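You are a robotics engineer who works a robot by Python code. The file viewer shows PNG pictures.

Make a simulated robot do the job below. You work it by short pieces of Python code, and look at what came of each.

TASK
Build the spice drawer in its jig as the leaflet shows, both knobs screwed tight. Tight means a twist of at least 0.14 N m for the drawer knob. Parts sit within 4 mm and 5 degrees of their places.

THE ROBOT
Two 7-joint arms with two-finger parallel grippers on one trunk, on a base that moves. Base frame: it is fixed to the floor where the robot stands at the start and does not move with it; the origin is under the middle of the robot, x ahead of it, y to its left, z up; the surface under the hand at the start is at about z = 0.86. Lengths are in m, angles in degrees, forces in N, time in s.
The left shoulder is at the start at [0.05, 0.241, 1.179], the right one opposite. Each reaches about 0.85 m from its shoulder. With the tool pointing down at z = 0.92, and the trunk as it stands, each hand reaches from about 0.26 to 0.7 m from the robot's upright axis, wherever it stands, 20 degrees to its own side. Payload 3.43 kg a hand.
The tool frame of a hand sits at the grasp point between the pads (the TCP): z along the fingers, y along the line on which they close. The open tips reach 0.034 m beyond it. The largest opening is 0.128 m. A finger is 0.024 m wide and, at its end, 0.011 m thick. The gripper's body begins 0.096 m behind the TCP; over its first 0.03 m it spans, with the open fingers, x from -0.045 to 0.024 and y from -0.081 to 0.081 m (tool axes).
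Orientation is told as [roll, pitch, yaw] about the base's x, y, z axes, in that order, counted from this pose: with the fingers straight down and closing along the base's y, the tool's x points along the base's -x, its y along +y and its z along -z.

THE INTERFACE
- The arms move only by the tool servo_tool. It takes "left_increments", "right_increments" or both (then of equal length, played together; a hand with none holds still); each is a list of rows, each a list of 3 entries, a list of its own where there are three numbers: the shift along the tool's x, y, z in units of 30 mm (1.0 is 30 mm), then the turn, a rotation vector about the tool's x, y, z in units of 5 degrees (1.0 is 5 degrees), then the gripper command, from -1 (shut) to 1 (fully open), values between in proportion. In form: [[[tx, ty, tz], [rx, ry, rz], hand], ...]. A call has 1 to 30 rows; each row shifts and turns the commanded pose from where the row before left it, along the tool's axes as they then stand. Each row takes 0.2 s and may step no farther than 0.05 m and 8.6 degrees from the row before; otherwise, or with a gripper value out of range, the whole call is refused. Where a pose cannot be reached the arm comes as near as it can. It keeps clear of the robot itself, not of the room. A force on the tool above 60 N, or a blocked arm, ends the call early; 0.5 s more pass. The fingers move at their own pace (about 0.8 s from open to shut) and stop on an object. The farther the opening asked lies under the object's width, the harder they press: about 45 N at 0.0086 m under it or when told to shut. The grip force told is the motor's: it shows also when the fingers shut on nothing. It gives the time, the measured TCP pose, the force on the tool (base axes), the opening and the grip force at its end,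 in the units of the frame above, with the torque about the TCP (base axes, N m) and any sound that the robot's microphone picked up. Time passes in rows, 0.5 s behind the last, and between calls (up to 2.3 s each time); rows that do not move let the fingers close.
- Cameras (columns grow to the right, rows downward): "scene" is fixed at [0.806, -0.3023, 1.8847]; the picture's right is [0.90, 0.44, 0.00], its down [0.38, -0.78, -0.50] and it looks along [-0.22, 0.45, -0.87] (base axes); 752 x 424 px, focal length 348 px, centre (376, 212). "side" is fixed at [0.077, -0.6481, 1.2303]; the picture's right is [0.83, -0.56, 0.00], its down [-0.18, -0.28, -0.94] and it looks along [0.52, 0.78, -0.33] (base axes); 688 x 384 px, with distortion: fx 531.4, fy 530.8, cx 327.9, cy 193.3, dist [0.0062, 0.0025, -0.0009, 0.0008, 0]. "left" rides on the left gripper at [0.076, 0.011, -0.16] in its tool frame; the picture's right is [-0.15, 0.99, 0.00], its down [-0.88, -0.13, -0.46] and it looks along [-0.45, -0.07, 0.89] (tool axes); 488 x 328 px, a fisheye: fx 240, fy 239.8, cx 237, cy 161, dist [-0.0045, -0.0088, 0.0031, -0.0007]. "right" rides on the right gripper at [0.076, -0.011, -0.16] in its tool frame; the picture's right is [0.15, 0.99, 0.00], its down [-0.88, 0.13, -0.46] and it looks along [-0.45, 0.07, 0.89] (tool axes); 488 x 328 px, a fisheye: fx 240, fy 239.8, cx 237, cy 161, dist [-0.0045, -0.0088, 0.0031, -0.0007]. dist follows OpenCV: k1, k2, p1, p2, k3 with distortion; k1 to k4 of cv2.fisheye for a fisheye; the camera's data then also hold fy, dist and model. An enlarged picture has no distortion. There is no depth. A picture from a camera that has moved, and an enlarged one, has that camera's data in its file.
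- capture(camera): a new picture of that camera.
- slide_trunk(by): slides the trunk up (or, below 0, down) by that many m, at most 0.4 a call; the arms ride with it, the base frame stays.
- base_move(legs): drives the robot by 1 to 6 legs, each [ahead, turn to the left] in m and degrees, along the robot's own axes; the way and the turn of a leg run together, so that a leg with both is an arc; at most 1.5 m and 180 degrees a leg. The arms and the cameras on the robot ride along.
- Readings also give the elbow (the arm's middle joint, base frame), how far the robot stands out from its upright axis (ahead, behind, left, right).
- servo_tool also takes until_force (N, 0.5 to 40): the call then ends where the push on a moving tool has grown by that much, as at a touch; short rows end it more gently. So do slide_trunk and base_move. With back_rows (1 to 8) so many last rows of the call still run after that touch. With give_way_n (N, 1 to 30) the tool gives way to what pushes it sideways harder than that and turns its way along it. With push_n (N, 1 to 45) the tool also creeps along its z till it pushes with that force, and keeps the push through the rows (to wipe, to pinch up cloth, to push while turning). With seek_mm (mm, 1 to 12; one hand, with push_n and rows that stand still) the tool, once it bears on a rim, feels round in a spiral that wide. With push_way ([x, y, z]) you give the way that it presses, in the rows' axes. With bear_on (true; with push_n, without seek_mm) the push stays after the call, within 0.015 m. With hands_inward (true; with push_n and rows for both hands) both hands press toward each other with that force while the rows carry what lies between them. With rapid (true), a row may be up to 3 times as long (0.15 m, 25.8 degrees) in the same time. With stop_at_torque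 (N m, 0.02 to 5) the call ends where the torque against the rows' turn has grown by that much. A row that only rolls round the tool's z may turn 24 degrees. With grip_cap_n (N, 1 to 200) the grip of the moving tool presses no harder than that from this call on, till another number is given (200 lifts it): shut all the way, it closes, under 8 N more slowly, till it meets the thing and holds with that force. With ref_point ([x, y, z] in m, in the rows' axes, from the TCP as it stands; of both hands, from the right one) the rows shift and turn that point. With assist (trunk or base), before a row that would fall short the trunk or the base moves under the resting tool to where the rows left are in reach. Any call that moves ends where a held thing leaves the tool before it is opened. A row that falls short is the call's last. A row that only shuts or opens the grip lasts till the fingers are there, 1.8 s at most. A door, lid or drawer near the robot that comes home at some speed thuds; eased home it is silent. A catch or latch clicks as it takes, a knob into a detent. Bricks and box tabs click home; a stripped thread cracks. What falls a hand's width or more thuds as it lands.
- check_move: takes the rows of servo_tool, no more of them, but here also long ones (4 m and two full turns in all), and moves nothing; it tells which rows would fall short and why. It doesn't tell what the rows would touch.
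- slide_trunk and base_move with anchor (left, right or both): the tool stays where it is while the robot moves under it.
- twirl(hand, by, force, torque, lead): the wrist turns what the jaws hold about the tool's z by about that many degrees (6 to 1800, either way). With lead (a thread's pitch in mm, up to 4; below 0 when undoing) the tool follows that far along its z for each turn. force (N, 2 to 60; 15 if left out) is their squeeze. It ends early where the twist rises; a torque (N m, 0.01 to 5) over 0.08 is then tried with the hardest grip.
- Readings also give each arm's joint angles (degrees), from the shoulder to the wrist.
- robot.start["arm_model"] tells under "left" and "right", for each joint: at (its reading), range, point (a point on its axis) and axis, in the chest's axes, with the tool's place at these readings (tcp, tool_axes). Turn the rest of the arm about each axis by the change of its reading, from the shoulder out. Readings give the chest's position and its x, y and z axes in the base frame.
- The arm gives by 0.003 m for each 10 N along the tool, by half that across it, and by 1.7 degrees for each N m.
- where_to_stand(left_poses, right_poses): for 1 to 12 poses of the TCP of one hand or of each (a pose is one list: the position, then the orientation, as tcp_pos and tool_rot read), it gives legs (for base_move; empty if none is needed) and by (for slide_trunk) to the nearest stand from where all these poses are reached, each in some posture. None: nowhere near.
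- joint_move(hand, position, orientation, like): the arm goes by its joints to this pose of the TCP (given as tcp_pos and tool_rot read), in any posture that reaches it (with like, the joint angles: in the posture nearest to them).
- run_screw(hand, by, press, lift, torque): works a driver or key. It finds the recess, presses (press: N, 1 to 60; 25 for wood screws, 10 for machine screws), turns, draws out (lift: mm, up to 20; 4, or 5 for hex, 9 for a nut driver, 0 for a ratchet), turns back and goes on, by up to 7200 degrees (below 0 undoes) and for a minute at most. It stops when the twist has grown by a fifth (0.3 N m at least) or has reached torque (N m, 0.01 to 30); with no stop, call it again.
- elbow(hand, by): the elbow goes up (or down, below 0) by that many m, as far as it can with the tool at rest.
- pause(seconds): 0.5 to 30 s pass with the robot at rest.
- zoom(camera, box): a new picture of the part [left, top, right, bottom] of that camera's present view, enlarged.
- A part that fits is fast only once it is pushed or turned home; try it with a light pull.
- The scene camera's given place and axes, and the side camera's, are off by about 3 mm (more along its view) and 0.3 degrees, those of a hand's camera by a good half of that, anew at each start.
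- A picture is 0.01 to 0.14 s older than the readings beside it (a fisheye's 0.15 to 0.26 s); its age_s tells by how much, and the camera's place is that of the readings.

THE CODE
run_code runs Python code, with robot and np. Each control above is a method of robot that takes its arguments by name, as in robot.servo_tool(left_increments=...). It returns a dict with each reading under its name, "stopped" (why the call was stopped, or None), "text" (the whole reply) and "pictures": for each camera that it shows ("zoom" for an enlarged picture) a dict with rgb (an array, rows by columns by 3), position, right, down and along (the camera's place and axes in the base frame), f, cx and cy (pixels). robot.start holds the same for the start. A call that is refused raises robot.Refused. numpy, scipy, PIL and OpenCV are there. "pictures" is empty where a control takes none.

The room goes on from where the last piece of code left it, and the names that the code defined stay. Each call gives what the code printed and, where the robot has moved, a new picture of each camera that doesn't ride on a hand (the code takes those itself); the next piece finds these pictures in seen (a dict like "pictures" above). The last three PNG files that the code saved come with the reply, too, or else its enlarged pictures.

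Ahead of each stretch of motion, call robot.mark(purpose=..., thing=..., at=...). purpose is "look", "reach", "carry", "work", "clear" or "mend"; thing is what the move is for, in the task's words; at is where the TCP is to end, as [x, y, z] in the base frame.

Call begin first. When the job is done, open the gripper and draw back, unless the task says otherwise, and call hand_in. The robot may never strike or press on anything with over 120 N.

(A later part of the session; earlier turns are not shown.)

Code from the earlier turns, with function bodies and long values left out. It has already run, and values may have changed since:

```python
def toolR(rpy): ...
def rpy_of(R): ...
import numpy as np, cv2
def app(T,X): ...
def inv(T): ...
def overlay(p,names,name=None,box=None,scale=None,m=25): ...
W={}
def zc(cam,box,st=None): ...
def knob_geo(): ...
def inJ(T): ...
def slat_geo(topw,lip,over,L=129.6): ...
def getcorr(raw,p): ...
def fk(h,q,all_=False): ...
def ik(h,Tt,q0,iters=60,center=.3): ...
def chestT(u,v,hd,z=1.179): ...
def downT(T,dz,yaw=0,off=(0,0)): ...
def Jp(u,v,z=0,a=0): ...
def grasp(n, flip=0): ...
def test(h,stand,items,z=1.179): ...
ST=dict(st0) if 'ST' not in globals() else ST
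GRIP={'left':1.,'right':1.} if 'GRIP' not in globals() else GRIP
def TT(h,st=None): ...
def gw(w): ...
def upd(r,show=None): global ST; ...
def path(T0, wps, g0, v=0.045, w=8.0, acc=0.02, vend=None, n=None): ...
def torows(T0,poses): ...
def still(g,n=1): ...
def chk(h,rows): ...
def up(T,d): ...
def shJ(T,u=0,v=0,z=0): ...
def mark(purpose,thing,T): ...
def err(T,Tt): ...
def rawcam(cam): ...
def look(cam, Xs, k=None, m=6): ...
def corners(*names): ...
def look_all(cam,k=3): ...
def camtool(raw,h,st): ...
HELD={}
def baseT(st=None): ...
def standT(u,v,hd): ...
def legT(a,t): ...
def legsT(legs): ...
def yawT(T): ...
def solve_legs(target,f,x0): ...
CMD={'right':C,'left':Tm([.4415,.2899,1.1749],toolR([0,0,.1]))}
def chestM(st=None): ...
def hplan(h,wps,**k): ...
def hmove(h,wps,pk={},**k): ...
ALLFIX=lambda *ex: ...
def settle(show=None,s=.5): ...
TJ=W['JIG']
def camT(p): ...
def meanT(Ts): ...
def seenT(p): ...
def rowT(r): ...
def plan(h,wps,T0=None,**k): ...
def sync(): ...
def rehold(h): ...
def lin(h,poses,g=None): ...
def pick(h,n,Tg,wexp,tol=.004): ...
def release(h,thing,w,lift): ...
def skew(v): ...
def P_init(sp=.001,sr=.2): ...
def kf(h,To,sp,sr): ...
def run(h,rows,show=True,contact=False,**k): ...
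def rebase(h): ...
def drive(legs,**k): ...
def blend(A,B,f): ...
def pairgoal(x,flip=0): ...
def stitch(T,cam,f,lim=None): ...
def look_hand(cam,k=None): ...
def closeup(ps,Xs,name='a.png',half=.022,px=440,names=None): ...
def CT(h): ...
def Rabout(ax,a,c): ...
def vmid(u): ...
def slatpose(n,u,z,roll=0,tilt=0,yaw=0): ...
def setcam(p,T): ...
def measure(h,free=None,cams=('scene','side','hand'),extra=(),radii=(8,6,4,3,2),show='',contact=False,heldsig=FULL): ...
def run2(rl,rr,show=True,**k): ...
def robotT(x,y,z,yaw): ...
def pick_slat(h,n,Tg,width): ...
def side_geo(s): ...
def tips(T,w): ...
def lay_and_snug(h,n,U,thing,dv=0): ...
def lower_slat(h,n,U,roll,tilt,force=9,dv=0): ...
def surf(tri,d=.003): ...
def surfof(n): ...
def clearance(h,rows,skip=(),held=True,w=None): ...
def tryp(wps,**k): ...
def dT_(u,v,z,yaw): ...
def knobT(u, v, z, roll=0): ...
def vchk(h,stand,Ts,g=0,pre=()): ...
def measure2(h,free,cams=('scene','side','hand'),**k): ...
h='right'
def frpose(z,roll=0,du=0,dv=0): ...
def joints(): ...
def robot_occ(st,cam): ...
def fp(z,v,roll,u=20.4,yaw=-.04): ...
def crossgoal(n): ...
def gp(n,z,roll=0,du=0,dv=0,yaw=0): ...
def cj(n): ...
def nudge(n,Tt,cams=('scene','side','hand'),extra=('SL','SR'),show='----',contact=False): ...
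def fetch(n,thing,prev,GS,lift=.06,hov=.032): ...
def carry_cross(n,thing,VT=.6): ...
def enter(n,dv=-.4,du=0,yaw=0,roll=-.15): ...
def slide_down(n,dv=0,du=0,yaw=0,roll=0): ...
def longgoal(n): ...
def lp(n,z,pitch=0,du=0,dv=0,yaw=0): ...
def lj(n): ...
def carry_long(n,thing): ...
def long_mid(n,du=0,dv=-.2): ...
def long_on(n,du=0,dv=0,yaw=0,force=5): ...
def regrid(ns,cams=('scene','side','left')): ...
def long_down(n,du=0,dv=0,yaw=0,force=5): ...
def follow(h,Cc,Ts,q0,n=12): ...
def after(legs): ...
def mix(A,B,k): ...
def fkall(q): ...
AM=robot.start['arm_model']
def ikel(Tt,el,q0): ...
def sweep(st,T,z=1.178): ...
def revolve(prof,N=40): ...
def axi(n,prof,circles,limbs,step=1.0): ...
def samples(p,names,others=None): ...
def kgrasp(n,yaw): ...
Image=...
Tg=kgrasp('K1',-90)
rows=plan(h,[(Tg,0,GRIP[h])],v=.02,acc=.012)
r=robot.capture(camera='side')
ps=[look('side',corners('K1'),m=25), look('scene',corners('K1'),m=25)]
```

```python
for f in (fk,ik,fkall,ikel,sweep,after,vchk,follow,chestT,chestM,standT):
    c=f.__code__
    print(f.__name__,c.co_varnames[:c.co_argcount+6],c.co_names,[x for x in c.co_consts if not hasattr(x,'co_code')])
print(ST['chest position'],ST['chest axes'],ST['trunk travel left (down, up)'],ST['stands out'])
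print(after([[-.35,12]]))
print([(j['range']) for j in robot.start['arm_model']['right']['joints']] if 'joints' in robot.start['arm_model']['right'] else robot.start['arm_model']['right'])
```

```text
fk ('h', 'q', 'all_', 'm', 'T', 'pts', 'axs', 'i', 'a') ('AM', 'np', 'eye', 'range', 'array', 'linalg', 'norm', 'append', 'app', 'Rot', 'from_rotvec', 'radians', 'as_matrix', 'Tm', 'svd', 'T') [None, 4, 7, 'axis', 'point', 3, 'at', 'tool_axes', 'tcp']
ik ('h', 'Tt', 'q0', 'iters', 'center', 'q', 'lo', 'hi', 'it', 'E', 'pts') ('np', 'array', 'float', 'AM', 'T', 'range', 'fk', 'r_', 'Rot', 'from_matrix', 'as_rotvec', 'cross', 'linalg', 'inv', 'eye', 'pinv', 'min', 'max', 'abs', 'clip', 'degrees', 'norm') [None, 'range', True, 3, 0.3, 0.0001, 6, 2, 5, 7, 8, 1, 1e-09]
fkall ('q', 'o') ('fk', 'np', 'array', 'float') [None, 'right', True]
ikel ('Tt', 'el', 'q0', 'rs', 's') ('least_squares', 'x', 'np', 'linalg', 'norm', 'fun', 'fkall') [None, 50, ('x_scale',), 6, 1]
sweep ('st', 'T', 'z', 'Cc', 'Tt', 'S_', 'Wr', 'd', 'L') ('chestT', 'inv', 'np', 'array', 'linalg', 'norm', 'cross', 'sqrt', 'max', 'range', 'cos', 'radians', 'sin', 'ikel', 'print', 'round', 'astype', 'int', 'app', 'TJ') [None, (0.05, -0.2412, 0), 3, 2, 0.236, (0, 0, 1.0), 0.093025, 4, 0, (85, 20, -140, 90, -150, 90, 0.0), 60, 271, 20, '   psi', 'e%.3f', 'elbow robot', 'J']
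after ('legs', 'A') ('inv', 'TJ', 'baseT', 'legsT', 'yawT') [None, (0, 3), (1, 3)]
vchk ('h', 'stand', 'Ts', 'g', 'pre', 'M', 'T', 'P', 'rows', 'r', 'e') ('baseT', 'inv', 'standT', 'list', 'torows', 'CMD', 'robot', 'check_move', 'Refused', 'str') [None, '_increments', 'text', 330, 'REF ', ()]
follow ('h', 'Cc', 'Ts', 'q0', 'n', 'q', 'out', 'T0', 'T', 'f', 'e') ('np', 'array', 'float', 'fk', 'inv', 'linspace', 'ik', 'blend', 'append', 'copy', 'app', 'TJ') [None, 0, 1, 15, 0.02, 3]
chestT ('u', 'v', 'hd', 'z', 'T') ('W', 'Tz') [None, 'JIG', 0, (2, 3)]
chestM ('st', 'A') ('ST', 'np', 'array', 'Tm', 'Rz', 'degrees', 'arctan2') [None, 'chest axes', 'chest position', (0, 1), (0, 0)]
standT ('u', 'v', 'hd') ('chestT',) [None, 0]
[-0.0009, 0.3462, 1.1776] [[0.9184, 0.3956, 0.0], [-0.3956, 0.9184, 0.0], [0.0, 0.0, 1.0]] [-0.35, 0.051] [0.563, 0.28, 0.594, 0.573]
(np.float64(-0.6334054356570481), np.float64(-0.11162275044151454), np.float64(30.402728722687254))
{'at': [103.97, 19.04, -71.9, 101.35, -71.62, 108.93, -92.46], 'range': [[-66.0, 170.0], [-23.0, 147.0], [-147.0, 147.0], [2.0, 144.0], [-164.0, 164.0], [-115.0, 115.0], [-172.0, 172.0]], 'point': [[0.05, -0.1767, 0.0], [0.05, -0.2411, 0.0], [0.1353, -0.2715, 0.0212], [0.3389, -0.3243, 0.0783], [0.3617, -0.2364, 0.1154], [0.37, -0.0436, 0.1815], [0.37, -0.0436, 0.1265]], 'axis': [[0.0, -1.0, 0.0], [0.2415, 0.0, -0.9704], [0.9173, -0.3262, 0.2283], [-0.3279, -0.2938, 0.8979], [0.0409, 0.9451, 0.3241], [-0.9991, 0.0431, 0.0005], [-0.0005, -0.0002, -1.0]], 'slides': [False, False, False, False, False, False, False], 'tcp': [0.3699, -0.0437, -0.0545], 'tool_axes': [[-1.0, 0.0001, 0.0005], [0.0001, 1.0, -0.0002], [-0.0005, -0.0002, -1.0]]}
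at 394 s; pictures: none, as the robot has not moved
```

```python
q0=np.array(ST['right_joint angles'],float)
Cc0=chestM()
Tl=shJ(CMD[h],0,0,150)
def ikq(Cc,T,q,center=0.0):
    o=ik(h,inv(Cc)@T,q,iters=200,center=center); return o
o=ikq(Cc0,Tl,q0); print(o)
stD=after([[-.35,12]])
CcD=chestT(*stD,z=1.1776)
print(np.round(CcD,3))
qL=np.array(o[0] if isinstance(o,tuple) else o)
TD=CcD@fk(h,qL); print(inJ(TD))
def showpath(Cc,qa,qb,n=10):
    for f in np.linspace(0,1,n+1):
        q=qa+(qb-qa)*f
        T,pts,axs=fk(h,q,True)
        Tw=Cc@T
        P=lambda x: np.round(app(inv(TJ),app(Cc,np.array(x)))*1000).astype(int)
        Rj=TJ[:3,:3].T@Tw[:3,:3]
        print('%.1f'%f,'tcp',P(T[:3,3]),'z',np.round(Rj[:,2],2),'x',np.round(Rj[:,0],2),'wrist',P(pts[5]),'elbow',P(pts[3]),'el robot',np.round(np.array(pts[3])*1000).astype(int))
for roll in (-65,):
  for (u,v,z) in ((-110,80.3,110),(-110,20,130)):
    Tt=knobT(u,v,z,roll)
    o=ikq(CcD,Tt,np.array([34,7,-63,79,-57,-88,-92+roll],float)); print(roll,u,v,z,np.round(o[0],1),o[1:])
    showpath(CcD,qL,np.array(o[0]))
```

```text
(array([ 95.4026,  62.6006, -76.5113,  73.4915, -92.8806, 108.2455, -61.0603]), np.float64(4.946784161559523e-17), array([[ 0.05  , -0.1767,  0.    ],
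       [ 0.05  , -0.2411,  0.    ],
       [ 0.0926, -0.3237,  0.004 ],
       [ 0.2088, -0.5074,  0.0197],
       [ 0.3024, -0.51  ,  0.0488],
       [ 0.4927, -0.4739,  0.1127],
       [ 0.4928, -0.4739,  0.0577]]))
[[ 0.814 -0.581  0.    -0.302]
 [ 0.581  0.814  0.     0.176]
 [ 0.     0.     1.     1.178]
 [ 0.     0.     0.     1.   ]]
(array([  31.39, -271.03,  182.73]), array([180.  ,   0.  , 102.19]))
-65 -110 80.3 110 [  33.3    5.1  -64.4   95.4  -59.3  -98.8 -169.6] (np.float64(4.769060530715991e-16), array([[ 0.05  , -0.1767,  0.    ],
       [ 0.05  , -0.2411,  0.    ],
       [ 0.1009, -0.2494, -0.0774],
       [ 0.2278, -0.2506, -0.2546],
       [ 0.2733, -0.164 , -0.2469],
       [ 0.345 ,  0.0201, -0.196 ],
       [ 0.3924, -0.0078, -0.196 ]]))
0.0 tcp [  31 -271  183] z [ 0. -0. -1.] x [-0.21  0.98 -0.  ] wrist [  31 -271  419] elbow [-197 -444  326] el robot [ 209 -507   20]
0.1 tcp [  55 -148  151] z [ 0.12  0.26 -0.96] x [-0.53  0.84  0.16] wrist [  26 -209  377] elbow [-182 -415  309] el robot [ 236 -490    2]
0.2 tcp [ 48 -25 136] z [ 0.16  0.54 -0.83] x [-0.76  0.6   0.24] wrist [  10 -151  332] elbow [-172 -386  286] el robot [ 259 -470  -20]
0.3 tcp [ 19  83 141] z [ 0.15  0.78 -0.61] x [-0.89  0.37  0.26] wrist [ -16 -100  286] elbow [-168 -358  259] el robot [ 277 -448  -47]
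0.4 tcp [-18 165 163] z [ 0.14  0.93 -0.33] x [-0.95  0.21  0.22] wrist [-50 -56 241] elbow [-170 -331  229] el robot [ 289 -424  -78]
0.5 tcp [-50 214 194] z [ 0.18  0.98 -0.03] x [-0.97  0.18  0.17] wrist [-92 -18 201] elbow [-178 -306  196] el robot [ 295 -398 -110]
0.6 tcp [-67 231 222] z [0.31 0.92 0.23] x [-0.95  0.27  0.18] wrist [-140   13  166] elbow [-193 -283  163] el robot [ 294 -371 -143]
0.7 tcp [-71 219 232] z [0.51 0.77 0.39] x [-0.86  0.44  0.26] wrist [-191   38  139] elbow [-214 -262  131] el robot [ 286 -342 -175]
0.8 tcp [-70 185 215] z [0.74 0.54 0.4 ] x [-0.67  0.64  0.38] wrist [-244   57  121] elbow [-241 -243  101] el robot [ 272 -312 -205]
0.9 tcp [-78 137 171] z [0.93 0.28 0.26] x [-0.37  0.81  0.46] wrist [-296   71  111] elbow [-273 -227   74] el robot [ 252 -281 -232]
1.0 tcp [-110   80  110] z [ 1. -0. -0.] x [0.   0.91 0.42] wrist [-346   80  110] elbow [-310 -212   52] el robot [ 228 -251 -255]
-65 -110 20 130 [  35.7   17.   -68.7  110.6  -53.8 -106.1 -171. ] (np.float64(1.37623148913565e-11), array([[ 0.05  , -0.1767,  0.    ],
       [ 0.05  , -0.2411,  0.    ],
       [ 0.1019, -0.2683, -0.0722],
       [ 0.2322, -0.3138, -0.2409],
       [ 0.2678, -0.223 , -0.2301],
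       [ 0.3145, -0.032 , -0.176 ],
       [ 0.3619, -0.0598, -0.176 ]]))
0.0 tcp [  31 -271  183] z [ 0. -0. -1.] x [-0.21  0.98 -0.  ] wrist [  31 -271  419] elbow [-197 -444  326] el robot [ 209 -507   20]
0.1 tcp [  52 -150  152] z [ 0.13  0.27 -0.96] x [-0.53  0.83  0.16] wrist [  22 -213  377] elbow [-185 -421  309] el robot [ 231 -494    3]
0.2 tcp [ 41 -31 141] z [ 0.16  0.55 -0.82] x [-0.77  0.59  0.24] wrist [   3 -161  334] elbow [-176 -398  288] el robot [ 249 -479  -18]
0.3 tcp [  9  72 151] z [ 0.15  0.79 -0.59] x [-0.9   0.35  0.25] wrist [ -25 -115  290] elbow [-172 -376  264] el robot [ 264 -462  -42]
0.4 tcp [-31 147 178] z [ 0.13  0.95 -0.3 ] x [-0.96  0.19  0.2 ] wrist [-61 -76 248] elbow [-172 -356  237] el robot [ 275 -444  -69]
0.5 tcp [-63 188 214] z [0.17 0.99 0.02] x [-0.97  0.17  0.16] wrist [-103  -44  211] elbow [-176 -336  208] el robot [ 280 -425  -98]
0.6 tcp [-79 196 245] z [0.3  0.91 0.28] x [-0.95  0.26  0.17] wrist [-150  -20  180] elbow [-186 -318  178] el robot [ 281 -404 -128]
0.7 tcp [-80 175 256] z [0.51 0.75 0.43] x [-0.86  0.44  0.26] wrist [-200   -1  155] elbow [-201 -302  147] el robot [ 276 -383 -159]
0.8 tcp [-76 135 238] z [0.74 0.52 0.42] x [-0.67  0.63  0.39] wrist [-250   11  139] elbow [-221 -288  118] el robot [ 266 -361 -188]
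0.9 tcp [-81  81 193] z [0.93 0.27 0.26] x [-0.37  0.8   0.47] wrist [-300   18  131] elbow [-246 -275   90] el robot [ 252 -337 -216]
1.0 tcp [-110   20  130] z [1. 0. 0.] x [-0.    0.91  0.42] wrist [-346   20  130] elbow [-274 -265   65] el robot [ 232 -314 -241]
at 394 s; pictures: none, as the robot has not moved
```

```python
from scipy.spatial.transform import Rotation as Rot
def minclear(Cc,qa,qb,n=40):
    # distance of knob / finger / body points to the drawer's bounding box (J mm)
    lo=np.array([-15,-165,-12.]); hi=np.array([270,165,80.])
    pts=np.array([[0,0,.048,1],[.015,0,.03,1],[-.015,0,.03,1],[0,.027,.034,1],[0,-.027,.034,1]]+[[x,y,z,1] for x in(-.045,.024) for y in(-.081,.081) for z in(-.096,-.13)]+[[.1,0,-.15,1]])
    best=1e9; dev=0; zmin=1e9
    A=(Cc@fk(h,qa))[:3,3]; B=(Cc@fk(h,qb))[:3,3]
    for f in np.linspace(0,1,n+1):
        T=Cc@fk(h,qa+(qb-qa)*f); P=((inv(TJ)@T@pts.T).T)[:,:3]*1000
        d=np.linalg.norm(np.maximum(0,np.maximum(lo-P,P-hi)),axis=1).min(); best=min(best,d)
        t=np.clip((T[:3,3]-A)@(B-A)/((B-A)@(B-A)),0,1); dev=max(dev,np.linalg.norm(T[:3,3]-A-t*(B-A))); zmin=min(zmin,T[2,3]-min(A[2],B[2]))
    return round(best),round(dev*1000),round(zmin*1000)
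print(inJ(W['FR']), app(inv(TJ),corners('FR')).max(0))
for du,dv,dz,tilt in ((0,0,150,0),(-80,0,170,20),(-100,-20,180,25),(-60,0,180,30),(-120,-40,170,20)):
    T1=shJ(CMD[h],du,dv,dz)
    # tilt: fingers swing toward +u
    Rt=TJ[:3,:3]@Rot.from_euler('y',-tilt,degrees=True).as_matrix()@TJ[:3,:3].T
    T1[:3,:3]=Rt@T1[:3,:3]
    o=ikq(Cc0,T1,q0); qL=np.array(o[0])
    print((du,dv,dz,tilt),np.round(qL),round(o[1],4),np.round(inJ(CcD@fk(h,qL))[0]))
    for (u,v,z,roll) in ((-110,80.3,110,0),(-110,80.3,110,-45),(-120,60,130,0)):
        Tt=knobT(u,v,z,roll)
        o=ikq(CcD,Tt,np.array([34,7,-63,79,-57,-88,-92+roll],float))
        print('     ',(u,v,z,roll),np.round(o[0]),minclear(CcD,qL,np.array(o[0])))
```

```text
(array([20.94,  0.29,  0.1 ]), array([ 0.  ,  0.  , -0.03])) [0.0302 0.1653 0.0774]
(0, 0, 150, 0) [ 95.  63. -77.  73. -93. 108. -61.] 0.0 [  31. -271.  183.]
      (-110, 80.3, 110, 0) [  33.    5.  -64.   95.  -59.  -99. -105.] (16, 194, 0)
      (-110, 80.3, 110, -45) [  33.    5.  -64.   95.  -59.  -99. -150.] (14, 194, 0)
      (-120, 60, 130, 0) [  33.    8.  -64.  103.  -60. -101. -109.] (17, 201, 0)
(-80, 0, 170, 20) [ 94.  86. -71. 115. -95.  97. -45.] 0.0 [ -47. -288.  203.]
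      (-110, 80.3, 110, 0) [  33.    5.  -64.   95.  -59.  -99. -105.] (56, 209, 0)
      (-110, 80.3, 110, -45) [  33.    5.  -64.   95.  -59.  -99. -150.] (56, 209, 0)
      (-120, 60, 130, 0) [  33.    8.  -64.  103.  -60. -101. -109.] (71, 210, 0)
(-100, -20, 180, 25) [ 94.  94. -69. 121. -95.  94. -46.] 0.0 [ -62. -312.  213.]
      (-110, 80.3, 110, 0) [  33.    5.  -64.   95.  -59.  -99. -105.] (56, 213, 0)
      (-110, 80.3, 110, -45) [  33.    5.  -64.   95.  -59.  -99. -150.] (56, 213, 0)
      (-120, 60, 130, 0) [  33.    8.  -64.  103.  -60. -101. -109.] (76, 213, 0)
(-60, 0, 180, 30) [  93.   89.  -71.  119. -101.   89.  -44.] 0.0 [ -27. -284.  213.]
      (-110, 80.3, 110, 0) [  33.    5.  -64.   95.  -59.  -99. -105.] (56, 214, 0)
      (-110, 80.3, 110, -45) [  33.    5.  -64.   95.  -59.  -99. -150.] (56, 214, 0)
      (-120, 60, 130, 0) [  33.    8.  -64.  103.  -60. -101. -109.] (76, 215, 0)
(-120, -40, 170, 20) [ 94.  97. -69. 120. -91.  96. -50.] 0.0 [ -77. -335.  203.]
      (-110, 80.3, 110, 0) [  33.    5.  -64.   95.  -59.  -99. -105.] (56, 203, 0)
      (-110, 80.3, 110, -45) [  33.    5.  -64.   95.  -59.  -99. -150.] (56, 203, 0)
      (-120, 60, 130, 0) [  33.    8.  -64.  103.  -60. -101. -109.] (76, 202, 0)
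at 394 s; pictures: none, as the robot has not moved
```

```python
res_=[]
for du,dv,dz,tilt in ((-60,-20,150,0),(-100,-30,140,0),(-100,-30,150,10),(-120,-40,150,10),(-80,-30,150,10),(-130,-60,150,0)):
    T1=shJ(CMD[h],du,dv,dz)
    Rt=TJ[:3,:3]@Rot.from_euler('y',-tilt,degrees=True).as_matrix()@TJ[:3,:3].T
    T1[:3,:3]=Rt@T1[:3,:3]
    o=ikq(Cc0,T1,q0); qL=np.array(o[0])
    print((du,dv,dz,tilt),np.round(qL),round(o[1],4),np.round(inJ(CcD@fk(h,qL))[0]))
    for (u,v,z,roll) in ((-100,80.3,110,0),(-100,80.3,150,0),(-90,110,150,0),(-80,80,150,0),(-80,80,175,0)):
        Tt=knobT(u,v,z,roll)
        o=ikq(CcD,Tt,np.array([34,7,-63,79,-57,-88,-92+roll],float))
        print('     ',(u,v,z,roll),np.round(o[0]),minclear(CcD,qL,np.array(o[0])))
```

```text
(-60, -20, 150, 0) [ 94.  74. -75.  90. -89. 109. -56.] 0.0 [ -23. -303.  183.]
      (-100, 80.3, 110, 0) [  34.    6.  -64.   95.  -58.  -98. -104.] (28, 188, 0)
      (-100, 80.3, 150, 0) [  37.    5.  -62.   99.  -57. -100. -110.] (34, 187, 0)
      (-90, 110, 150, 0) [  39.    1.  -61.   91.  -56.  -97. -108.] (37, 180, 0)
      (-80, 80, 150, 0) [  38.    6.  -60.   97.  -55.  -97. -109.] (36, 187, 0)
      (-80, 80, 175, 0) [  40.    6.  -59.   99.  -54.  -98. -113.] (40, 188, -11)
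(-100, -30, 140, 0) [ 92.  82. -74. 100. -86. 108. -53.] 0.0 [ -60. -321.  173.]
      (-100, 80.3, 110, 0) [  34.    6.  -64.   95.  -58.  -98. -104.] (26, 182, 0)
      (-100, 80.3, 150, 0) [  37.    5.  -62.   99.  -57. -100. -110.] (31, 181, 0)
      (-90, 110, 150, 0) [  39.    1.  -61.   91.  -56.  -97. -108.] (33, 175, 0)
      (-80, 80, 150, 0) [  38.    6.  -60.   97.  -55.  -97. -109.] (33, 182, 0)
      (-80, 80, 175, 0) [  40.    6.  -59.   99.  -54.  -98. -113.] (36, 182, -14)
(-100, -30, 150, 10) [ 93.  88. -72. 109. -90. 102. -51.] 0.0 [ -60. -321.  183.]
      (-100, 80.3, 110, 0) [  34.    6.  -64.   95.  -58.  -98. -104.] (48, 191, 0)
      (-100, 80.3, 150, 0) [  37.    5.  -62.   99.  -57. -100. -110.] (53, 189, 0)
      (-90, 110, 150, 0) [  39.    1.  -61.   91.  -56.  -97. -108.] (54, 184, 0)
      (-80, 80, 150, 0) [  38.    6.  -60.   97.  -55.  -97. -109.] (54, 191, 0)
      (-80, 80, 175, 0) [  40.    6.  -59.   99.  -54.  -98. -113.] (56, 190, 0)
(-120, -40, 150, 10) [ 92.  92. -71. 113. -88. 102. -51.] 0.0 [ -77. -335.  183.]
      (-100, 80.3, 110, 0) [  34.    6.  -64.   95.  -58.  -98. -104.] (48, 189, 0)
      (-100, 80.3, 150, 0) [  37.    5.  -62.   99.  -57. -100. -110.] (58, 187, 0)
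      (-90, 110, 150, 0) [  39.    1.  -61.   91.  -56.  -97. -108.] (60, 183, 0)
      (-80, 80, 150, 0) [  38.    6.  -60.   97.  -55.  -97. -109.] (60, 190, 0)
      (-80, 80, 175, 0) [  40.    6.  -59.   99.  -54.  -98. -113.] (63, 189, 0)
(-80, -30, 150, 10) [ 93.  85. -73. 105. -91. 101. -52.] 0.0 [ -40. -317.  183.]
      (-100, 80.3, 110, 0) [  34.    6.  -64.   95.  -58.  -98. -104.] (45, 189, 0)
      (-100, 80.3, 150, 0) [  37.    5.  -62.   99.  -57. -100. -110.] (49, 188, 0)
      (-90, 110, 150, 0) [  39.    1.  -61.   91.  -56.  -97. -108.] (51, 183, 0)
      (-80, 80, 150, 0) [  38.    6.  -60.   97.  -55.  -97. -109.] (51, 189, 0)
      (-80, 80, 175, 0) [  40.    6.  -59.   99.  -54.  -98. -113.] (53, 189, 0)
(-130, -60, 150, 0) [ 93.  89. -72. 104. -85. 110. -55.] 0.0 [ -83. -357.  183.]
      (-100, 80.3, 110, 0) [  34.    6.  -64.   95.  -58.  -98. -104.] (40, 180, 0)
      (-100, 80.3, 150, 0) [  37.    5.  -62.   99.  -57. -100. -110.] (46, 179, 0)
      (-90, 110, 150, 0) [  39.    1.  -61.   91.  -56.  -97. -108.] (48, 174, 0)
      (-80, 80, 150, 0) [  38.    6.  -60.   97.  -55.  -97. -109.] (48, 180, 0)
      (-80, 80, 175, 0) [  40.    6.  -59.   99.  -54.  -98. -113.] (52, 180, -4)
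at 394 s; pictures: none, as the robot has not moved
```

```python
T1=shJ(CMD[h],-120,-40,150)
Rt=TJ[:3,:3]@Rot.from_euler('y',-10,degrees=True).as_matrix()@TJ[:3,:3].T
T1[:3,:3]=Rt@T1[:3,:3]
rows=plan(h,[(shJ(CMD[h],0,0,70),.04,GRIP[h]),(T1,0,GRIP[h])])
print(len(rows)); clearance(h,rows,skip=('K1',)); print(chk(h,rows))
```

```text
8
  clear: part-TABLE 3@1, finger-TABLE 14@1, finger-RACK 15@1, part-RACK 26@1
8 rows: every row is in reach
{'stopped': None, 'text': 'every row is in reach', 'every row is in reach': '', 'pictures': {}}
at 394 s; pictures: scene, side
```

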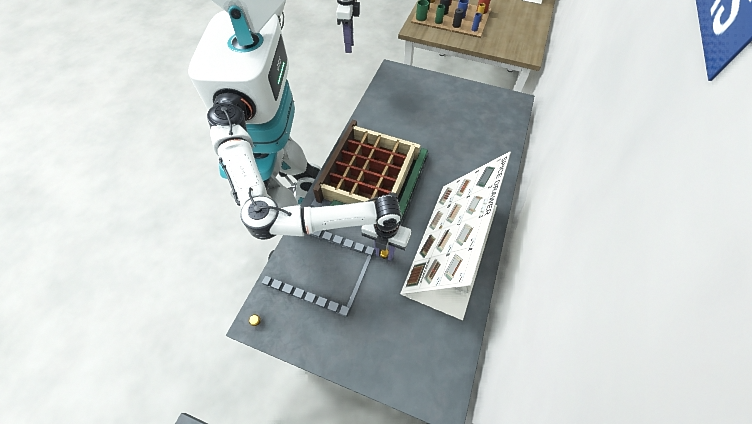

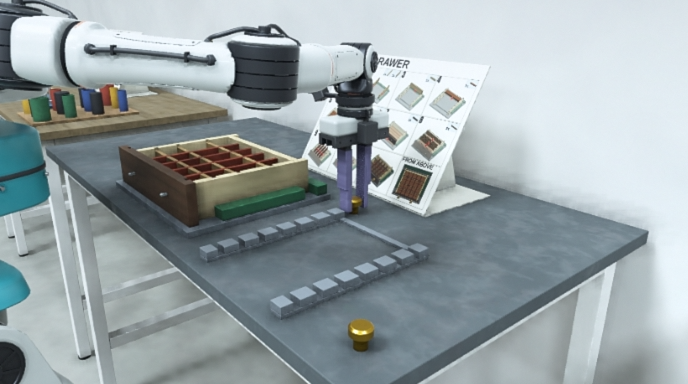

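```python
mark('carry','first knob',knobT(-52,80.3,38.7,0))
run(h,rows)
if not ST['stopped']:
    drive([[-.35,12]])
print(inJ(CMD[h]),ST['right_joint angles'],ST['right_grip_width'])
```

```text
t 395.6 right [0.5237, 0.0551, 1.0547] [10.0, 0.0, -85.2] F [0.2, 0.0, -0.4] M [-0.01, 0.03, 0.01] w 0.0287 45.2 q [90.9, 91.8, -70.1, 113.0, -88.3, 101.4, -50.7]
  > right joints allow a turn about the tool's z of: [220.0, -120.0]
  > stops so far: 1
  reading - aim [ 0.55 -0.31  0.43] [ 0.    0.   -0.29]
t 398.0 left [-0.2042, 0.6155, 1.078] [-0.1, -0.1, 30.3] F [0.1, 0.3, 0.1] M [-0.01, 0.03, -0.03] w 0.0344 0.0 q [-38.6, 110.2, 60.9, 125.0, 114.8, -96.7, 47.3]
t 398.0 right [0.2721, 0.0046, 1.0541] [9.9, 0.0, -73.0] F [-0.2, 0.6, -1.0] M [0.02, 0.01, 0.0] w 0.0287 45.1 q [90.8, 91.7, -70.1, 113.1, -88.2, 101.4, -50.6]
  > stops so far: 1
stand [-0.6319 -0.108 ] 30.234592588754087 [0.42, 0.28, 0.594, 0.609] [-0.3004, 0.1798, 1.1773]
(array([ -77.2 , -333.39,  182.53]), array([170.02,   0.  , 101.95])) [90.8, 91.7, -70.1, 113.1, -88.2, 101.4, -50.6] 0.0287
at 398 s; pictures: scene, side
```

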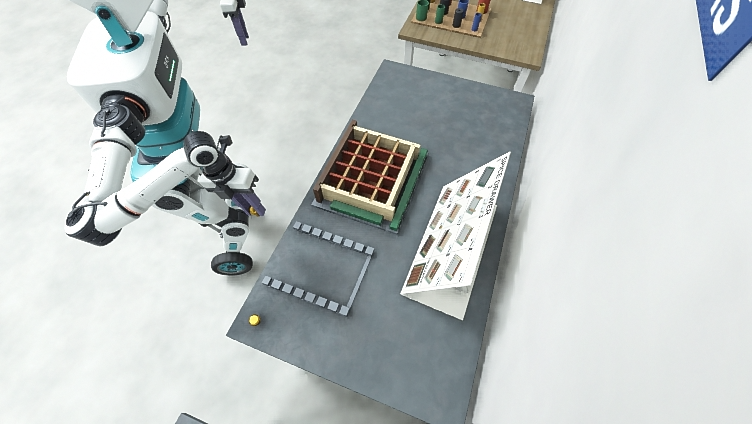

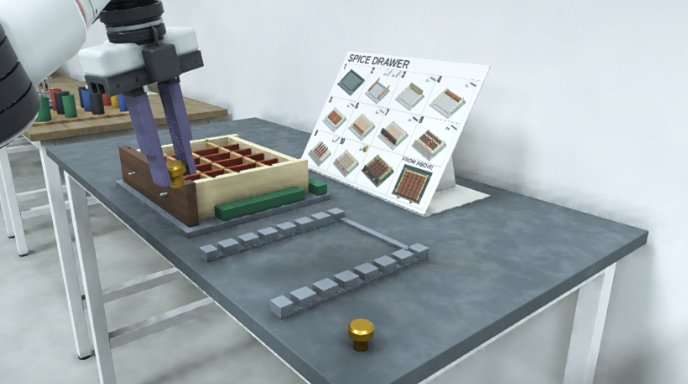

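```python
r=robot.zoom(camera='side',box=[295,40,500,225]); Image.fromarray(r['pictures']['zoom']['rgb']).save('a.png')
r=robot.zoom(camera='side',box=[300,130,400,200]); Image.fromarray(r['pictures']['zoom']['rgb']).save('b.png')
r=robot.zoom(camera='side',box=[150,145,205,200]); Image.fromarray(r['pictures']['zoom']['rgb']).save('c.png')
```

```text
at 398 s; pictures: a.png, b.png, c.png
```

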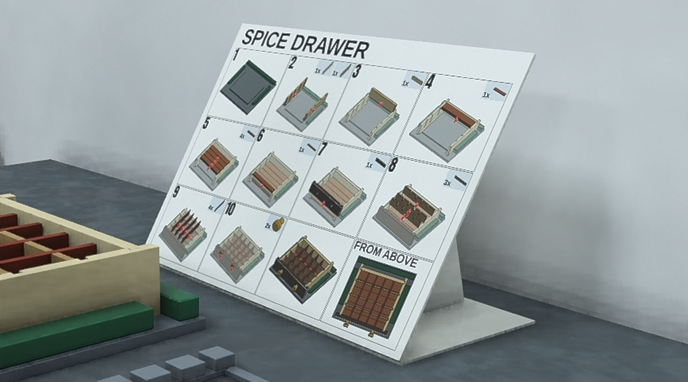

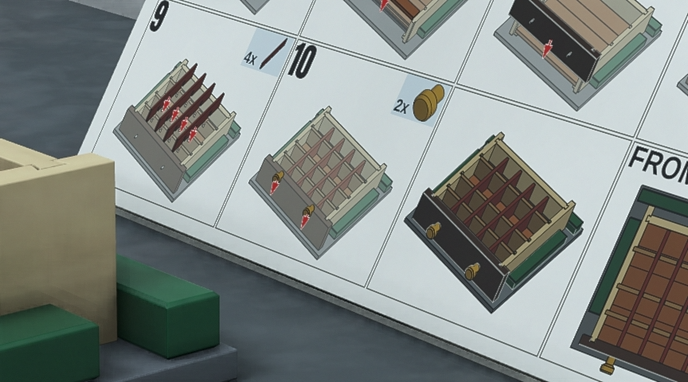

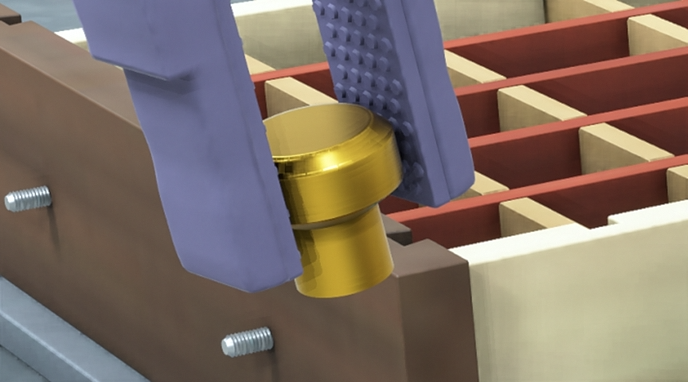

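```python
Cc=chestM(); qa=np.array(ST['right_joint angles'],float)
Tt=knobT(-100,80.3,130,0)
o=ikq(Cc,Tt,np.array([34,7,-63,95,-57,-95,-105],float)); qb=np.array(o[0])
print(np.round(qb,1),o[1],minclear(Cc,qa,qb)); showpath(Cc,qa,qb,5)
for T in (knobT(-52,80.3,38.7,0),knobT(-33,80.3,38.7,0)):
    print(np.round(ikq(Cc,T,qb)[0],1))
print(rpy_of(Tt[:3,:3]), np.round(toolR(rpy_of(Tt[:3,:3]))-Tt[:3,:3],5))
print(inJ(CMD['left']))
```

```text
[  34.7    5.6  -62.6   97.8  -58.1  -98.5 -107.6] 2.0953259476141679e-16 (53, 186, 0)
0.0 tcp [ -77 -332  181] z [ 0.17  0.04 -0.99] x [-0.21  0.98  0.  ] wrist [-117 -341  413] elbow [-303 -555  313] el robot [  59 -552    7]
0.2 tcp [-50 -87 177] z [ 0.18  0.63 -0.76] x [-0.63  0.66  0.4 ] wrist [ -92 -235  355] elbow [-233 -494  295] el robot [ 151 -535  -11]
0.4 tcp [-88  95 232] z [ 0.07  0.97 -0.21] x [-0.75  0.19  0.64] wrist [-105 -135  281] elbow [-191 -421  245] el robot [ 223 -492  -60]
0.6 tcp [-95 166 291] z [0.26 0.9  0.35] x [-0.67 -0.09  0.74] wrist [-157  -46  208] elbow [-189 -344  177] el robot [ 264 -427 -128]
0.8 tcp [-66 145 261] z [0.73 0.51 0.46] x [-0.47 -0.12  0.88] wrist [-238   26  153] elbow [-228 -272  108] el robot [ 266 -345 -198]
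1.0 tcp [-100   80  130] z [ 1. -0. -0.] x [0. 0. 1.] wrist [-336   80  130] elbow [-302 -209   56] el robot [ 234 -253 -250]
[ 32.9   6.9 -62.9  80.5 -58.  -88.7 -91. ]
[ 34.3   7.3 -61.9  78.2 -56.9 -86.4 -90.1]
[174.9027  90.       0.    ] [[-0.  0. -0.]
 [ 0.  0.  0.]
 [-0.  0.  0.]]
(array([-497.5 ,  317.47,  205.48]), array([-179.82,    0.12, -154.75]))
at 398 s; pictures: none, as the robot has not moved
```

```python
yawJ=np.degrees(np.arctan2(TJ[1,0],TJ[0,0]))
ori=[0.,90.,float(yawJ-180)]
print(np.abs(toolR(ori)-Tt[:3,:3]).max())
try:
    r=robot.joint_move(hand='right',position=[float(x) for x in Tt[:3,3]],orientation=ori,like=[float(x) for x in qb])
    upd(r,h); print(r['text'][:1500]); rebase(h); print(err(CMD[h],Tt))
except robot.Refused as e: print('REF',e)
```

```text
2.220446049250313e-16
REF it found no way there; nothing moved
at 398 s; pictures: scene, side
```

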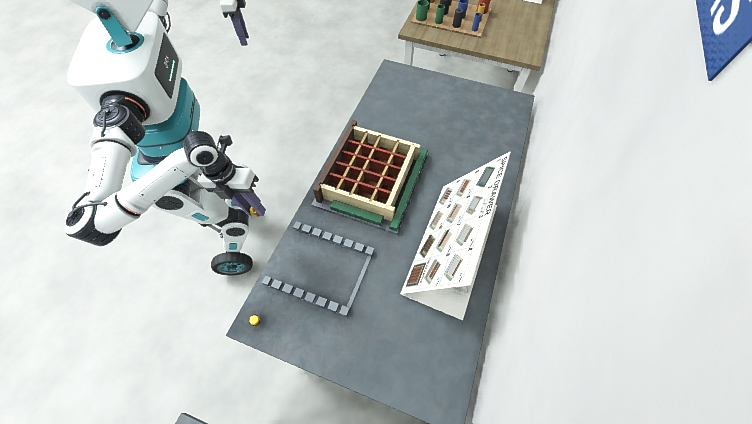

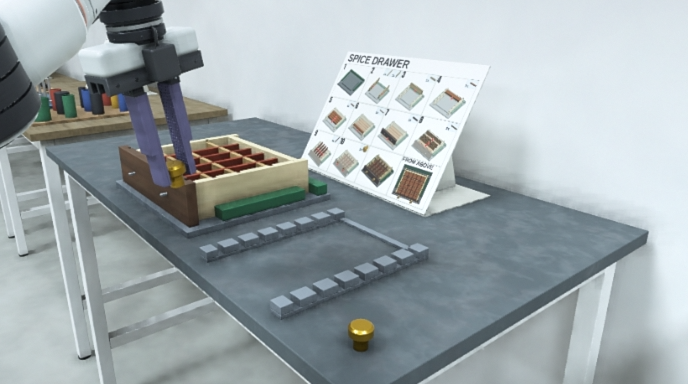

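```python
try:
    print(robot.where_to_stand(right_poses=[[float(x) for x in Tt[:3,3]]+ori, [float(x) for x in knobT(-33,80.3,38.7)[:3,3]]+ori])['text'])
except robot.Refused as e: print('REF',e)
rows=torows(CMD[h],[(Tt,GRIP[h])]) if False else None
print(vchk(h,(-0.6319,-0.108,30.2346),[Tt]))
def dev2(Cc,qa,qb,n=40):
    A=(Cc@fk(h,qa))[:3,3]; B=(Cc@fk(h,qb))[:3,3]
    return round(1000*max(np.linalg.norm((Cc@fk(h,qa+(qb-qa)*f))[:3,3]-A-(B-A)*f) for f in np.linspace(0,1,n+1)))
print(dev2(Cc,qa,qb))
for f in (.3,.4,.5,.6):
    qm=qa+(qb-qa)*f
    print(f,np.round(qm),minclear(Cc,qa,qm),dev2(Cc,qa,qm),minclear(Cc,qm,qb),dev2(Cc,qm,qb))
```

```text
legs: []
by: -0.1
right hand would fall short: row 1 (row 1: joint 4 at its end (1 is at the shoulder); short by 0.212 m and 63.0 degrees; another posture of the arm reaches the last pose; with assist the robot looks for a place from which the rows are in reach)
294
0.3 [ 74.  66. -68. 108. -79.  41. -68.] (53, 31, -10) 33 (62, 176, 0) 176
0.4 [ 68.  57. -67. 107. -76.  21. -73.] (53, 47, -10) 54 (62, 96, 0) 134
0.5 [ 63.  49. -66. 105. -73.   1. -79.] (53, 60, -10) 78 (62, 37, 0) 96
0.6 [ 57.  40. -66. 104. -70. -19. -85.] (53, 67, -10) 108 (62, 33, 0) 63
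at 398 s; pictures: scene, side
```

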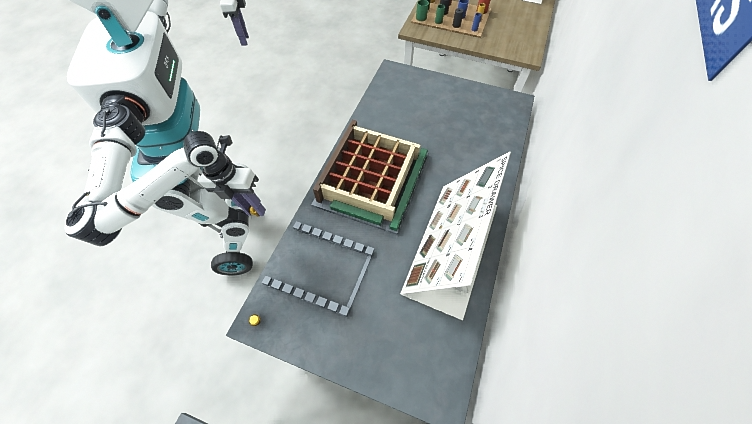

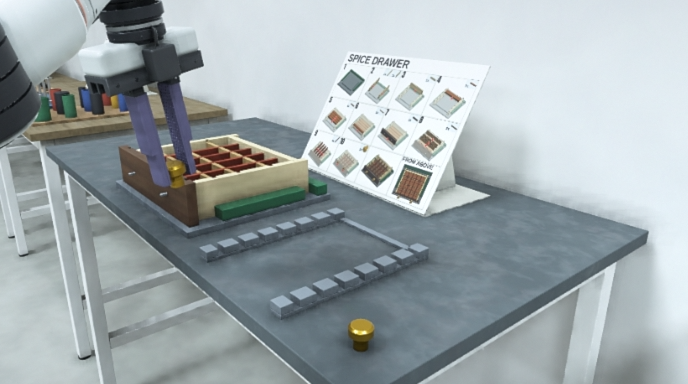

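```python
from scipy.spatial.transform import Rotation as Rot
def pose6(T):
    return [float(x) for x in T[:3,3]]+[float(x) for x in rpy_of(T[:3,:3])]
for (u,v,z,ro) in ((-100,80.3,130,0),(-52,80.3,38.7,0),(-33,80.3,38.7,0),(-33,80.3,38.7,90),(-33,80.3,38.7,180),(-33,80.3,38.7,-65),(-52,-79.7,38.7,0),(-33,-79.7,38.7,0),(-33,-79.7,38.7,90),(-33,-79.7,38.7,180),(-100,-79.7,130,0)):
    T=knobT(u,v,z,ro)
    t=robot.where_to_stand(right_poses=[pose6(T)])['text'].replace('\n',' ')
    print((u,v,z,ro),t,'|',vchk(h,(-0.6319,-0.108,30.2346),[T])[100:260])
```

```text
code175:6: UserWarning: Gimbal lock detected. Setting third angle to zero since it is not possible to uniquely determine all angles.
  t=robot.where_to_stand(right_poses=[pose6(T)])['text'].replace('\n',' ')
(-100, 80.3, 130, 0) legs: [] by: 0.0 |  m and 63.0 degrees; another posture of the arm reaches the last pose; with assist the robot looks for a place from which the rows are in reach)
(-52, 80.3, 38.7, 0) legs: [] by: 0.0 |  m and 54.0 degrees; another posture of the arm reaches the last pose; with assist the robot looks for a place from which the rows are in reach)
(-33, 80.3, 38.7, 0) legs: [] by: -0.1 |  m and 53.0 degrees; another posture of the arm reaches the last pose; with assist the robot looks for a place from which the rows are in reach)
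(-33, 80.3, 38.7, 90) legs: [] by: -0.1 | 
(-33, 80.3, 38.7, 180) legs: [] by: -0.1 | 
(-33, 80.3, 38.7, -65) legs: [] by: -0.1 | 
(-52, -79.7, 38.7, 0) legs: [] by: 0.0 | 132 m and 55.0 degrees; another posture of the arm reaches the last pose; with assist the robot looks for a place from which the rows are in reach)
(-33, -79.7, 38.7, 0) legs: [] by: 0.0 |  m and 54.0 degrees; another posture of the arm reaches the last pose; with assist the robot looks for a place from which the rows are in reach)
(-33, -79.7, 38.7, 90) legs: [] by: 0.0 |  0.008 m and 6.0 degrees; another posture of the arm reaches the last pose; with assist the robot looks for a place from which the rows are in reach)
(-33, -79.7, 38.7, 180) legs: [] by: 0.0 | 014 m and 6.0 degrees; another posture of the arm reaches the last pose; with assist the robot looks for a place from which the rows are in reach)
(-100, -79.7, 130, 0) legs: [] by: 0.0 |  m and 68.0 degrees; another posture of the arm reaches the last pose; with assist the robot looks for a place from which the rows are in reach)
at 398 s; pictures: scene, side
```

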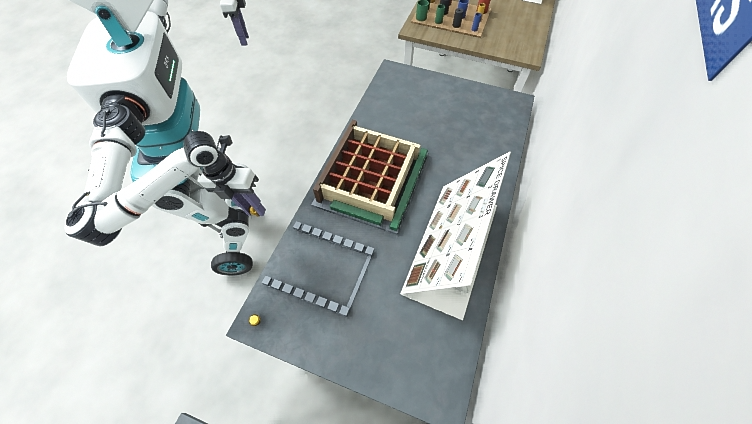

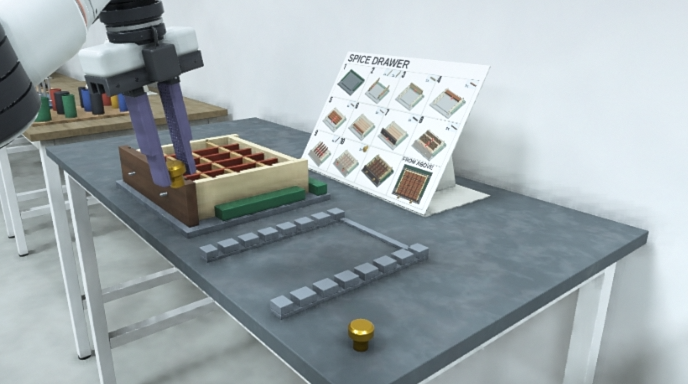

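```python
import warnings; warnings.filterwarnings('ignore')
def onerow(Ts,T0=None):
    P=CMD[h] if T0 is None else T0; rows=[]
    for T in Ts:
        D_=inv(P)@T
        rows.append([[float(x) for x in D_[:3,3]/.03],[float(x) for x in np.degrees(Rot.from_matrix(D_[:3,:3]).as_rotvec())/5],float(GRIP[h])]); P=T
    return rows
for (u,v,z,ro) in ((-33,80.3,38.7,90),(-33,80.3,38.7,180),(-33,80.3,38.7,-65),(-33,80.3,38.7,-30),(-33,80.3,38.7,-100),(-33,80.3,38.7,45),(-33,-79.7,38.7,-65)):
    T=knobT(u,v,z,ro)
    try: t=robot.check_move(right_increments=onerow([T]))['text']
    except robot.Refused as e: t='REF '+str(e)
    print((u,v,z,ro),t)
```

```text
(-33, 80.3, 38.7, 90) every row is in reach
(-33, 80.3, 38.7, 180) every row is in reach
(-33, 80.3, 38.7, -65) every row is in reach
(-33, 80.3, 38.7, -30) every row is in reach
(-33, 80.3, 38.7, -100) every row is in reach
(-33, 80.3, 38.7, 45) right hand would fall short: row 1 (row 1: joint 1, 2 at its end (1 is at the shoulder); short by 0.137 m and 48.0 degrees; another posture of the arm reaches the last pose; with assist the robot looks for a place from which the rows are in reach)
(-33, -79.7, 38.7, -65) right hand would fall short: row 1 (row 1: joint 5 at its end (1 is at the shoulder); short by 0.126 m and 36.0 degrees; another posture of the arm reaches the last pose; with assist the robot looks for a place from which the rows are in reach)
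at 398 s; pictures: scene, side
```

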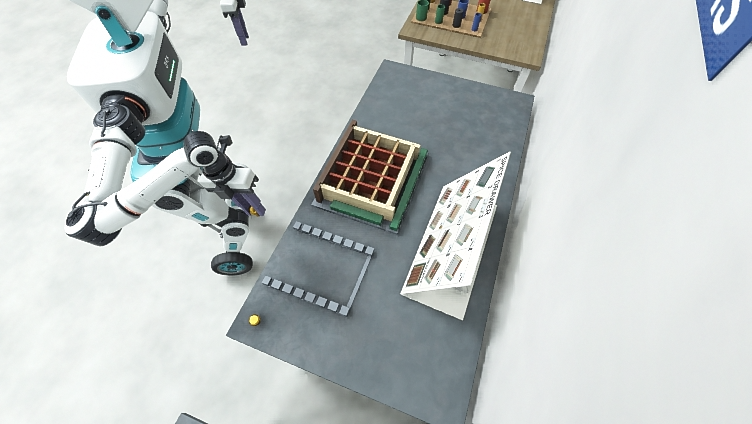

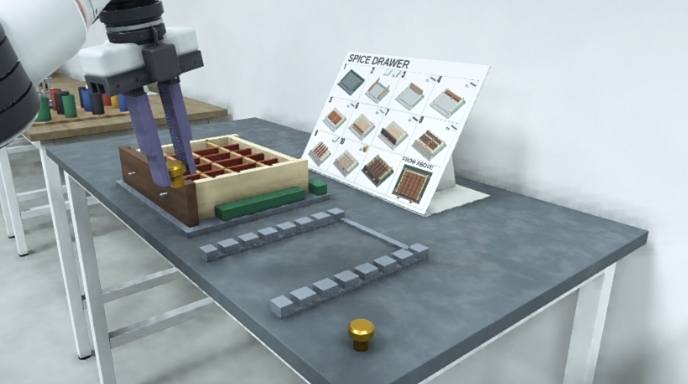

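```python
st=(-0.6319,-0.108,30.2346)
for v in (80.3,-79.7):
    print('v',v); sweep(st,knobT(-40,v,38.7,0))
```

```text
v 80.3
   psi 60 [  81    1 -132   79 -166  106  135] e0.000 elbow robot [ 0.35 -0.23 -0.06] J [-0.21 -0.13  0.24]
   psi 80 [  71    8 -116   79 -185  107  122] e0.000 elbow robot [ 0.34 -0.27 -0.11] J [-0.21 -0.17  0.2 ]
   psi 100 [  58   11  -98   79 -204  104  109] e0.000 elbow robot [ 0.31 -0.28 -0.16] J [-0.22 -0.2   0.14]
   psi 120 [  46   11  -80   79 -222   97   98] e0.000 elbow robot [ 0.27 -0.28 -0.21] J [-0.25 -0.21  0.09]
   psi 140 [  34    7  -62   79 -237   87   90] e0.000 elbow robot [ 0.23 -0.26 -0.25] J [-0.3  -0.22  0.05]
   psi 160 [  24    0  -46   79 -252   76   84] e0.000 elbow robot [ 0.19 -0.23 -0.28] J [-0.36 -0.21  0.03]
   psi 180 [  16  -10  -31   79 -266   63   81] e0.000 elbow robot [ 0.15 -0.18 -0.29] J [-0.41 -0.19  0.02]
   psi 200 [  11  -21  -17   79 -282   50   83] e0.000 elbow robot [ 0.12 -0.12 -0.28] J [-0.46 -0.15  0.03]
   psi 220 [   8  -34   -2   79 -302   38   90] e0.000 elbow robot [ 0.11 -0.07 -0.25] J [-0.51 -0.11  0.05]
   psi 240 [  10  -46   14   79 -332   29  107] e0.000 elbow robot [ 0.11 -0.02 -0.21] J [-0.53 -0.07  0.09]
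   psi 260 [  19  -57   37   79 -371   27  134] e0.000 elbow robot [ 0.12  0.01 -0.16] J [-0.53 -0.04  0.14]
v -79.7
   psi 60 [  82   26 -137  108 -182  116  140] e0.000 elbow robot [ 0.33 -0.37 -0.05] J [-0.16 -0.26  0.25]
   psi 80 [  67   36 -117  108 -201  113  122] e0.000 elbow robot [ 0.29 -0.41 -0.11] J [-0.18 -0.32  0.2 ]
   psi 100 [  48   40  -93  108 -217  105  107] e0.000 elbow robot [ 0.23 -0.43 -0.17] J [-0.22 -0.36  0.14]
   psi 120 [  28   37  -68  108 -230   93   95] e0.000 elbow robot [ 0.18 -0.41 -0.22] J [-0.27 -0.38  0.08]
   psi 140 [  12   29  -47  108 -241   80   86] e0.000 elbow robot [ 0.12 -0.38 -0.27] J [-0.34 -0.37  0.04]
   psi 160 [   1   16  -31  108 -251   65   79] e0.000 elbow robot [ 0.07 -0.32 -0.3 ] J [-0.41 -0.35  0.01]
   psi 180 [  -6    2  -18  108 -259   49   74] e0.000 elbow robot [ 0.04 -0.25 -0.31] J [-0.48 -0.3  -0.  ]
   psi 200 [  -9  -14   -6  108 -269   33   71] e0.000 elbow robot [ 0.02 -0.17 -0.3 ] J [-0.53 -0.24  0.01]
   psi 220 [  -9  -30    6  108 -285   16   76] e0.000 elbow robot [ 0.03 -0.09 -0.27] J [-0.56 -0.17  0.04]
   psi 240 [  -4  -45   22  108 -376    6  156] e0.000 elbow robot [ 0.05 -0.03 -0.22] J [-0.57 -0.1   0.08]
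   psi 260 [  10  -58   45  108 -439   19  209] e0.000 elbow robot [ 0.09  0.02 -0.17] J [-0.56 -0.05  0.14]
at 398 s; pictures: none, as the robot has not moved
```

```python
from scipy.optimize import least_squares
def jpath(Cc,qa,qb,n=24,lift=0.02,wl=3.0):
    """joint path: J6 linear, other joints smooth, TCP kept near the straight line"""
    A=(Cc@fk(h,qa))[:3,3]; B=(Cc@fk(h,qb))[:3,3]
    fs=np.linspace(0,1,n+1)
    def qof(x,f):
        x=x.reshape(2,7); return qa+(qb-qa)*f+x[0]*np.sin(np.pi*f)+x[1]*np.sin(2*np.pi*f)
    lo,hi=np.array(AM[h]['range']).T if h in AM else np.array(AM['range']).T
    def rs(x):
        out=[x*0.0006, x.reshape(2,7)[:,4:].ravel()*0.002]
        for f in np.linspace(.1,.9,9):
            q=qof(x,f); p=(Cc@fk(h,q))[:3,3]
            t=np.clip((p-A)@(B-A)/((B-A)@(B-A)),0,1)
            out.append((p-(A+(B-A)*t)-np.array([0,0,lift*np.sin(np.pi*f)]))*wl*.3)
            out.append((p-(A+(B-A)*f))*wl*.1)
            out.append(np.maximum(0,q-(hi-12))*.01); out.append(np.maximum(0,(lo+12)-q)*.01)
        return np.concatenate(out)
    s=least_squares(rs,np.zeros(14),x_scale=10)
    return lambda f: qof(s.x,f)
Cc=chestM(); qa=np.array(ST['right_joint angles'],float)
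Te=knobT(-80,80.3,60,0)
qb=np.array(ikq(Cc,Te,np.array([34,7,-63,88,-57,-90,-95],float))[0])
Q=jpath(Cc,qa,qb,lift=.04)
def showq(Cc,qs):
    for q in qs:
        T,pts,axs=fk(h,q,True); Tw=Cc@T
        P=lambda x: np.round(app(inv(TJ),app(Cc,np.array(x)))*1000).astype(int)
        Rj=TJ[:3,:3].T@Tw[:3,:3]
        print(np.round(q).astype(int),'tcp',P(T[:3,3]),'z',np.round(Rj[:,2],2),'wr',P(pts[5]),'el',P(pts[3]),np.round(np.array(pts[3])*1000).astype(int))
showq(Cc,[Q(f) for f in np.linspace(0,1,11)])
```

```text
[ 91  92 -70 113 -88 101 -51] tcp [ -77 -332  181] z [ 0.17  0.04 -0.99] wr [-117 -341  413] el [-303 -555  313] [  59 -552    7]
[ 87  98 -69 117 -82  84 -55] tcp [ -78 -299  178] z [ 0.25  0.26 -0.93] wr [-136 -362  398] el [-334 -572  314] [  24 -551    9]
[ 81 103 -69 122 -78  66 -60] tcp [ -77 -259  181] z [ 0.31  0.46 -0.83] wr [-151 -369  376] el [-357 -581  321] [  -1 -547   15]
[ 74 104 -70 125 -75  46 -64] tcp [ -75 -209  177] z [ 0.35  0.64 -0.69] wr [-159 -359  339] el [-360 -582  328] [  -4 -546   22]
[ 65 101 -73 127 -73  23 -69] tcp [ -76 -152  165] z [ 0.37  0.78 -0.51] wr [-163 -336  284] el [-341 -574  328] [  17 -549   22]
[ 56  93 -76 127 -73   0 -73] tcp [-81 -96 146] z [ 0.39  0.88 -0.29] wr [-172 -302  215] el [-305 -556  307] [  57 -552    1]
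[ 46  80 -78 124 -73 -23 -78] tcp [-85 -49 128] z [ 0.46  0.89 -0.06] wr [-193 -258  142] el [-268 -525  259] [ 105 -543  -47]
[ 39  64 -79 119 -71 -45 -82] tcp [-82 -11 112] z [0.6  0.79 0.14] wr [-223 -198   79] el [-246 -476  191] [ 148 -512 -115]
[ 34  46 -76 110 -69 -63 -87] tcp [-71  20 100] z [0.78 0.58 0.25] wr [-254 -117   40] el [-246 -406  120] [ 183 -452 -185]
[ 32  27 -71  99 -64 -79 -91] tcp [-63  49  86] z [0.93 0.29 0.22] wr [-283  -19   35] el [-268 -317   69] [ 209 -364 -237]
[ 32   7 -64  87 -59 -93 -96] tcp [-80  80  60] z [ 1.  0. -0.] wr [-316   80   60] el [-310 -220   48] [ 222 -259 -258]
at 398 s; pictures: none, as the robot has not moved
```

```python
def rowsof(Ts,T0=None,g=None):
    P=CMD[h] if T0 is None else T0; rows=[]
    for T in Ts:
        D_=inv(P)@T
        rows.append([[float(x) for x in D_[:3,3]/.03],[float(x) for x in np.degrees(Rot.from_matrix(D_[:3,:3]).as_rotvec())/5],float(GRIP[h] if g is None else g)]); P=T
    return rows
def resample(Tf,v=.045,w=8.0,N=400,ease=True):
    Ts=[Tf(f) for f in np.linspace(0,1,N+1)]
    ds=np.array([max(np.linalg.norm(b[:3,3]-a[:3,3])/v,np.degrees(Rot.from_matrix(a[:3,:3].T@b[:3,:3]).magnitude())/w) for a,b in zip(Ts[:-1],Ts[1:])])
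    s=np.r_[0,np.cumsum(ds)]; S_=s[-1]
    n=int(np.ceil(S_+(1.2 if ease else 0)))
    sp=np.ones(n); 
    if ease: sp[0]=sp[-1]=.4
    c=np.cumsum(sp); c=c/c[-1]*S_
    return [Tf(np.interp(x,s,np.linspace(0,1,N+1))) for x in c]
def ck(rows):
    try: return robot.check_move(right_increments=rows)['text']
    except robot.Refused as e: return 'REF '+str(e)
off0=inv(Cc@fk(h,qa))@CMD[h]
probe=[knobT(-33,80.3,38.7,0),knobT(-33,-79.7,38.7,0),knobT(-33,-79.7,38.7,-60)]
def mk(Qf,Te):
    E0=CMD[h]@inv(Cc@fk(h,Qf(0))); 
    def Tf(f):
        T=Cc@fk(h,Qf(f)); return blend(E0@T,T,f)
    return Tf
for name,Qf in (('lin',lambda f:qa+(qb-qa)*f),('opt',Q),('half',lambda f:(qa+(qb-qa)*f+Q(f))/2)):
    Ts=resample(mk(Qf,Te)); 
    print(name,len(Ts),ck(rowsof((Ts+probe)[-30:] if len(Ts)<=27 else Ts[1::2]+[Ts[-1]]+probe))[:300])
```

```text
lin 25 every row is in reach
opt 22 every row is in reach
half 23 every row is in reach
at 398 s; pictures: scene, side
```

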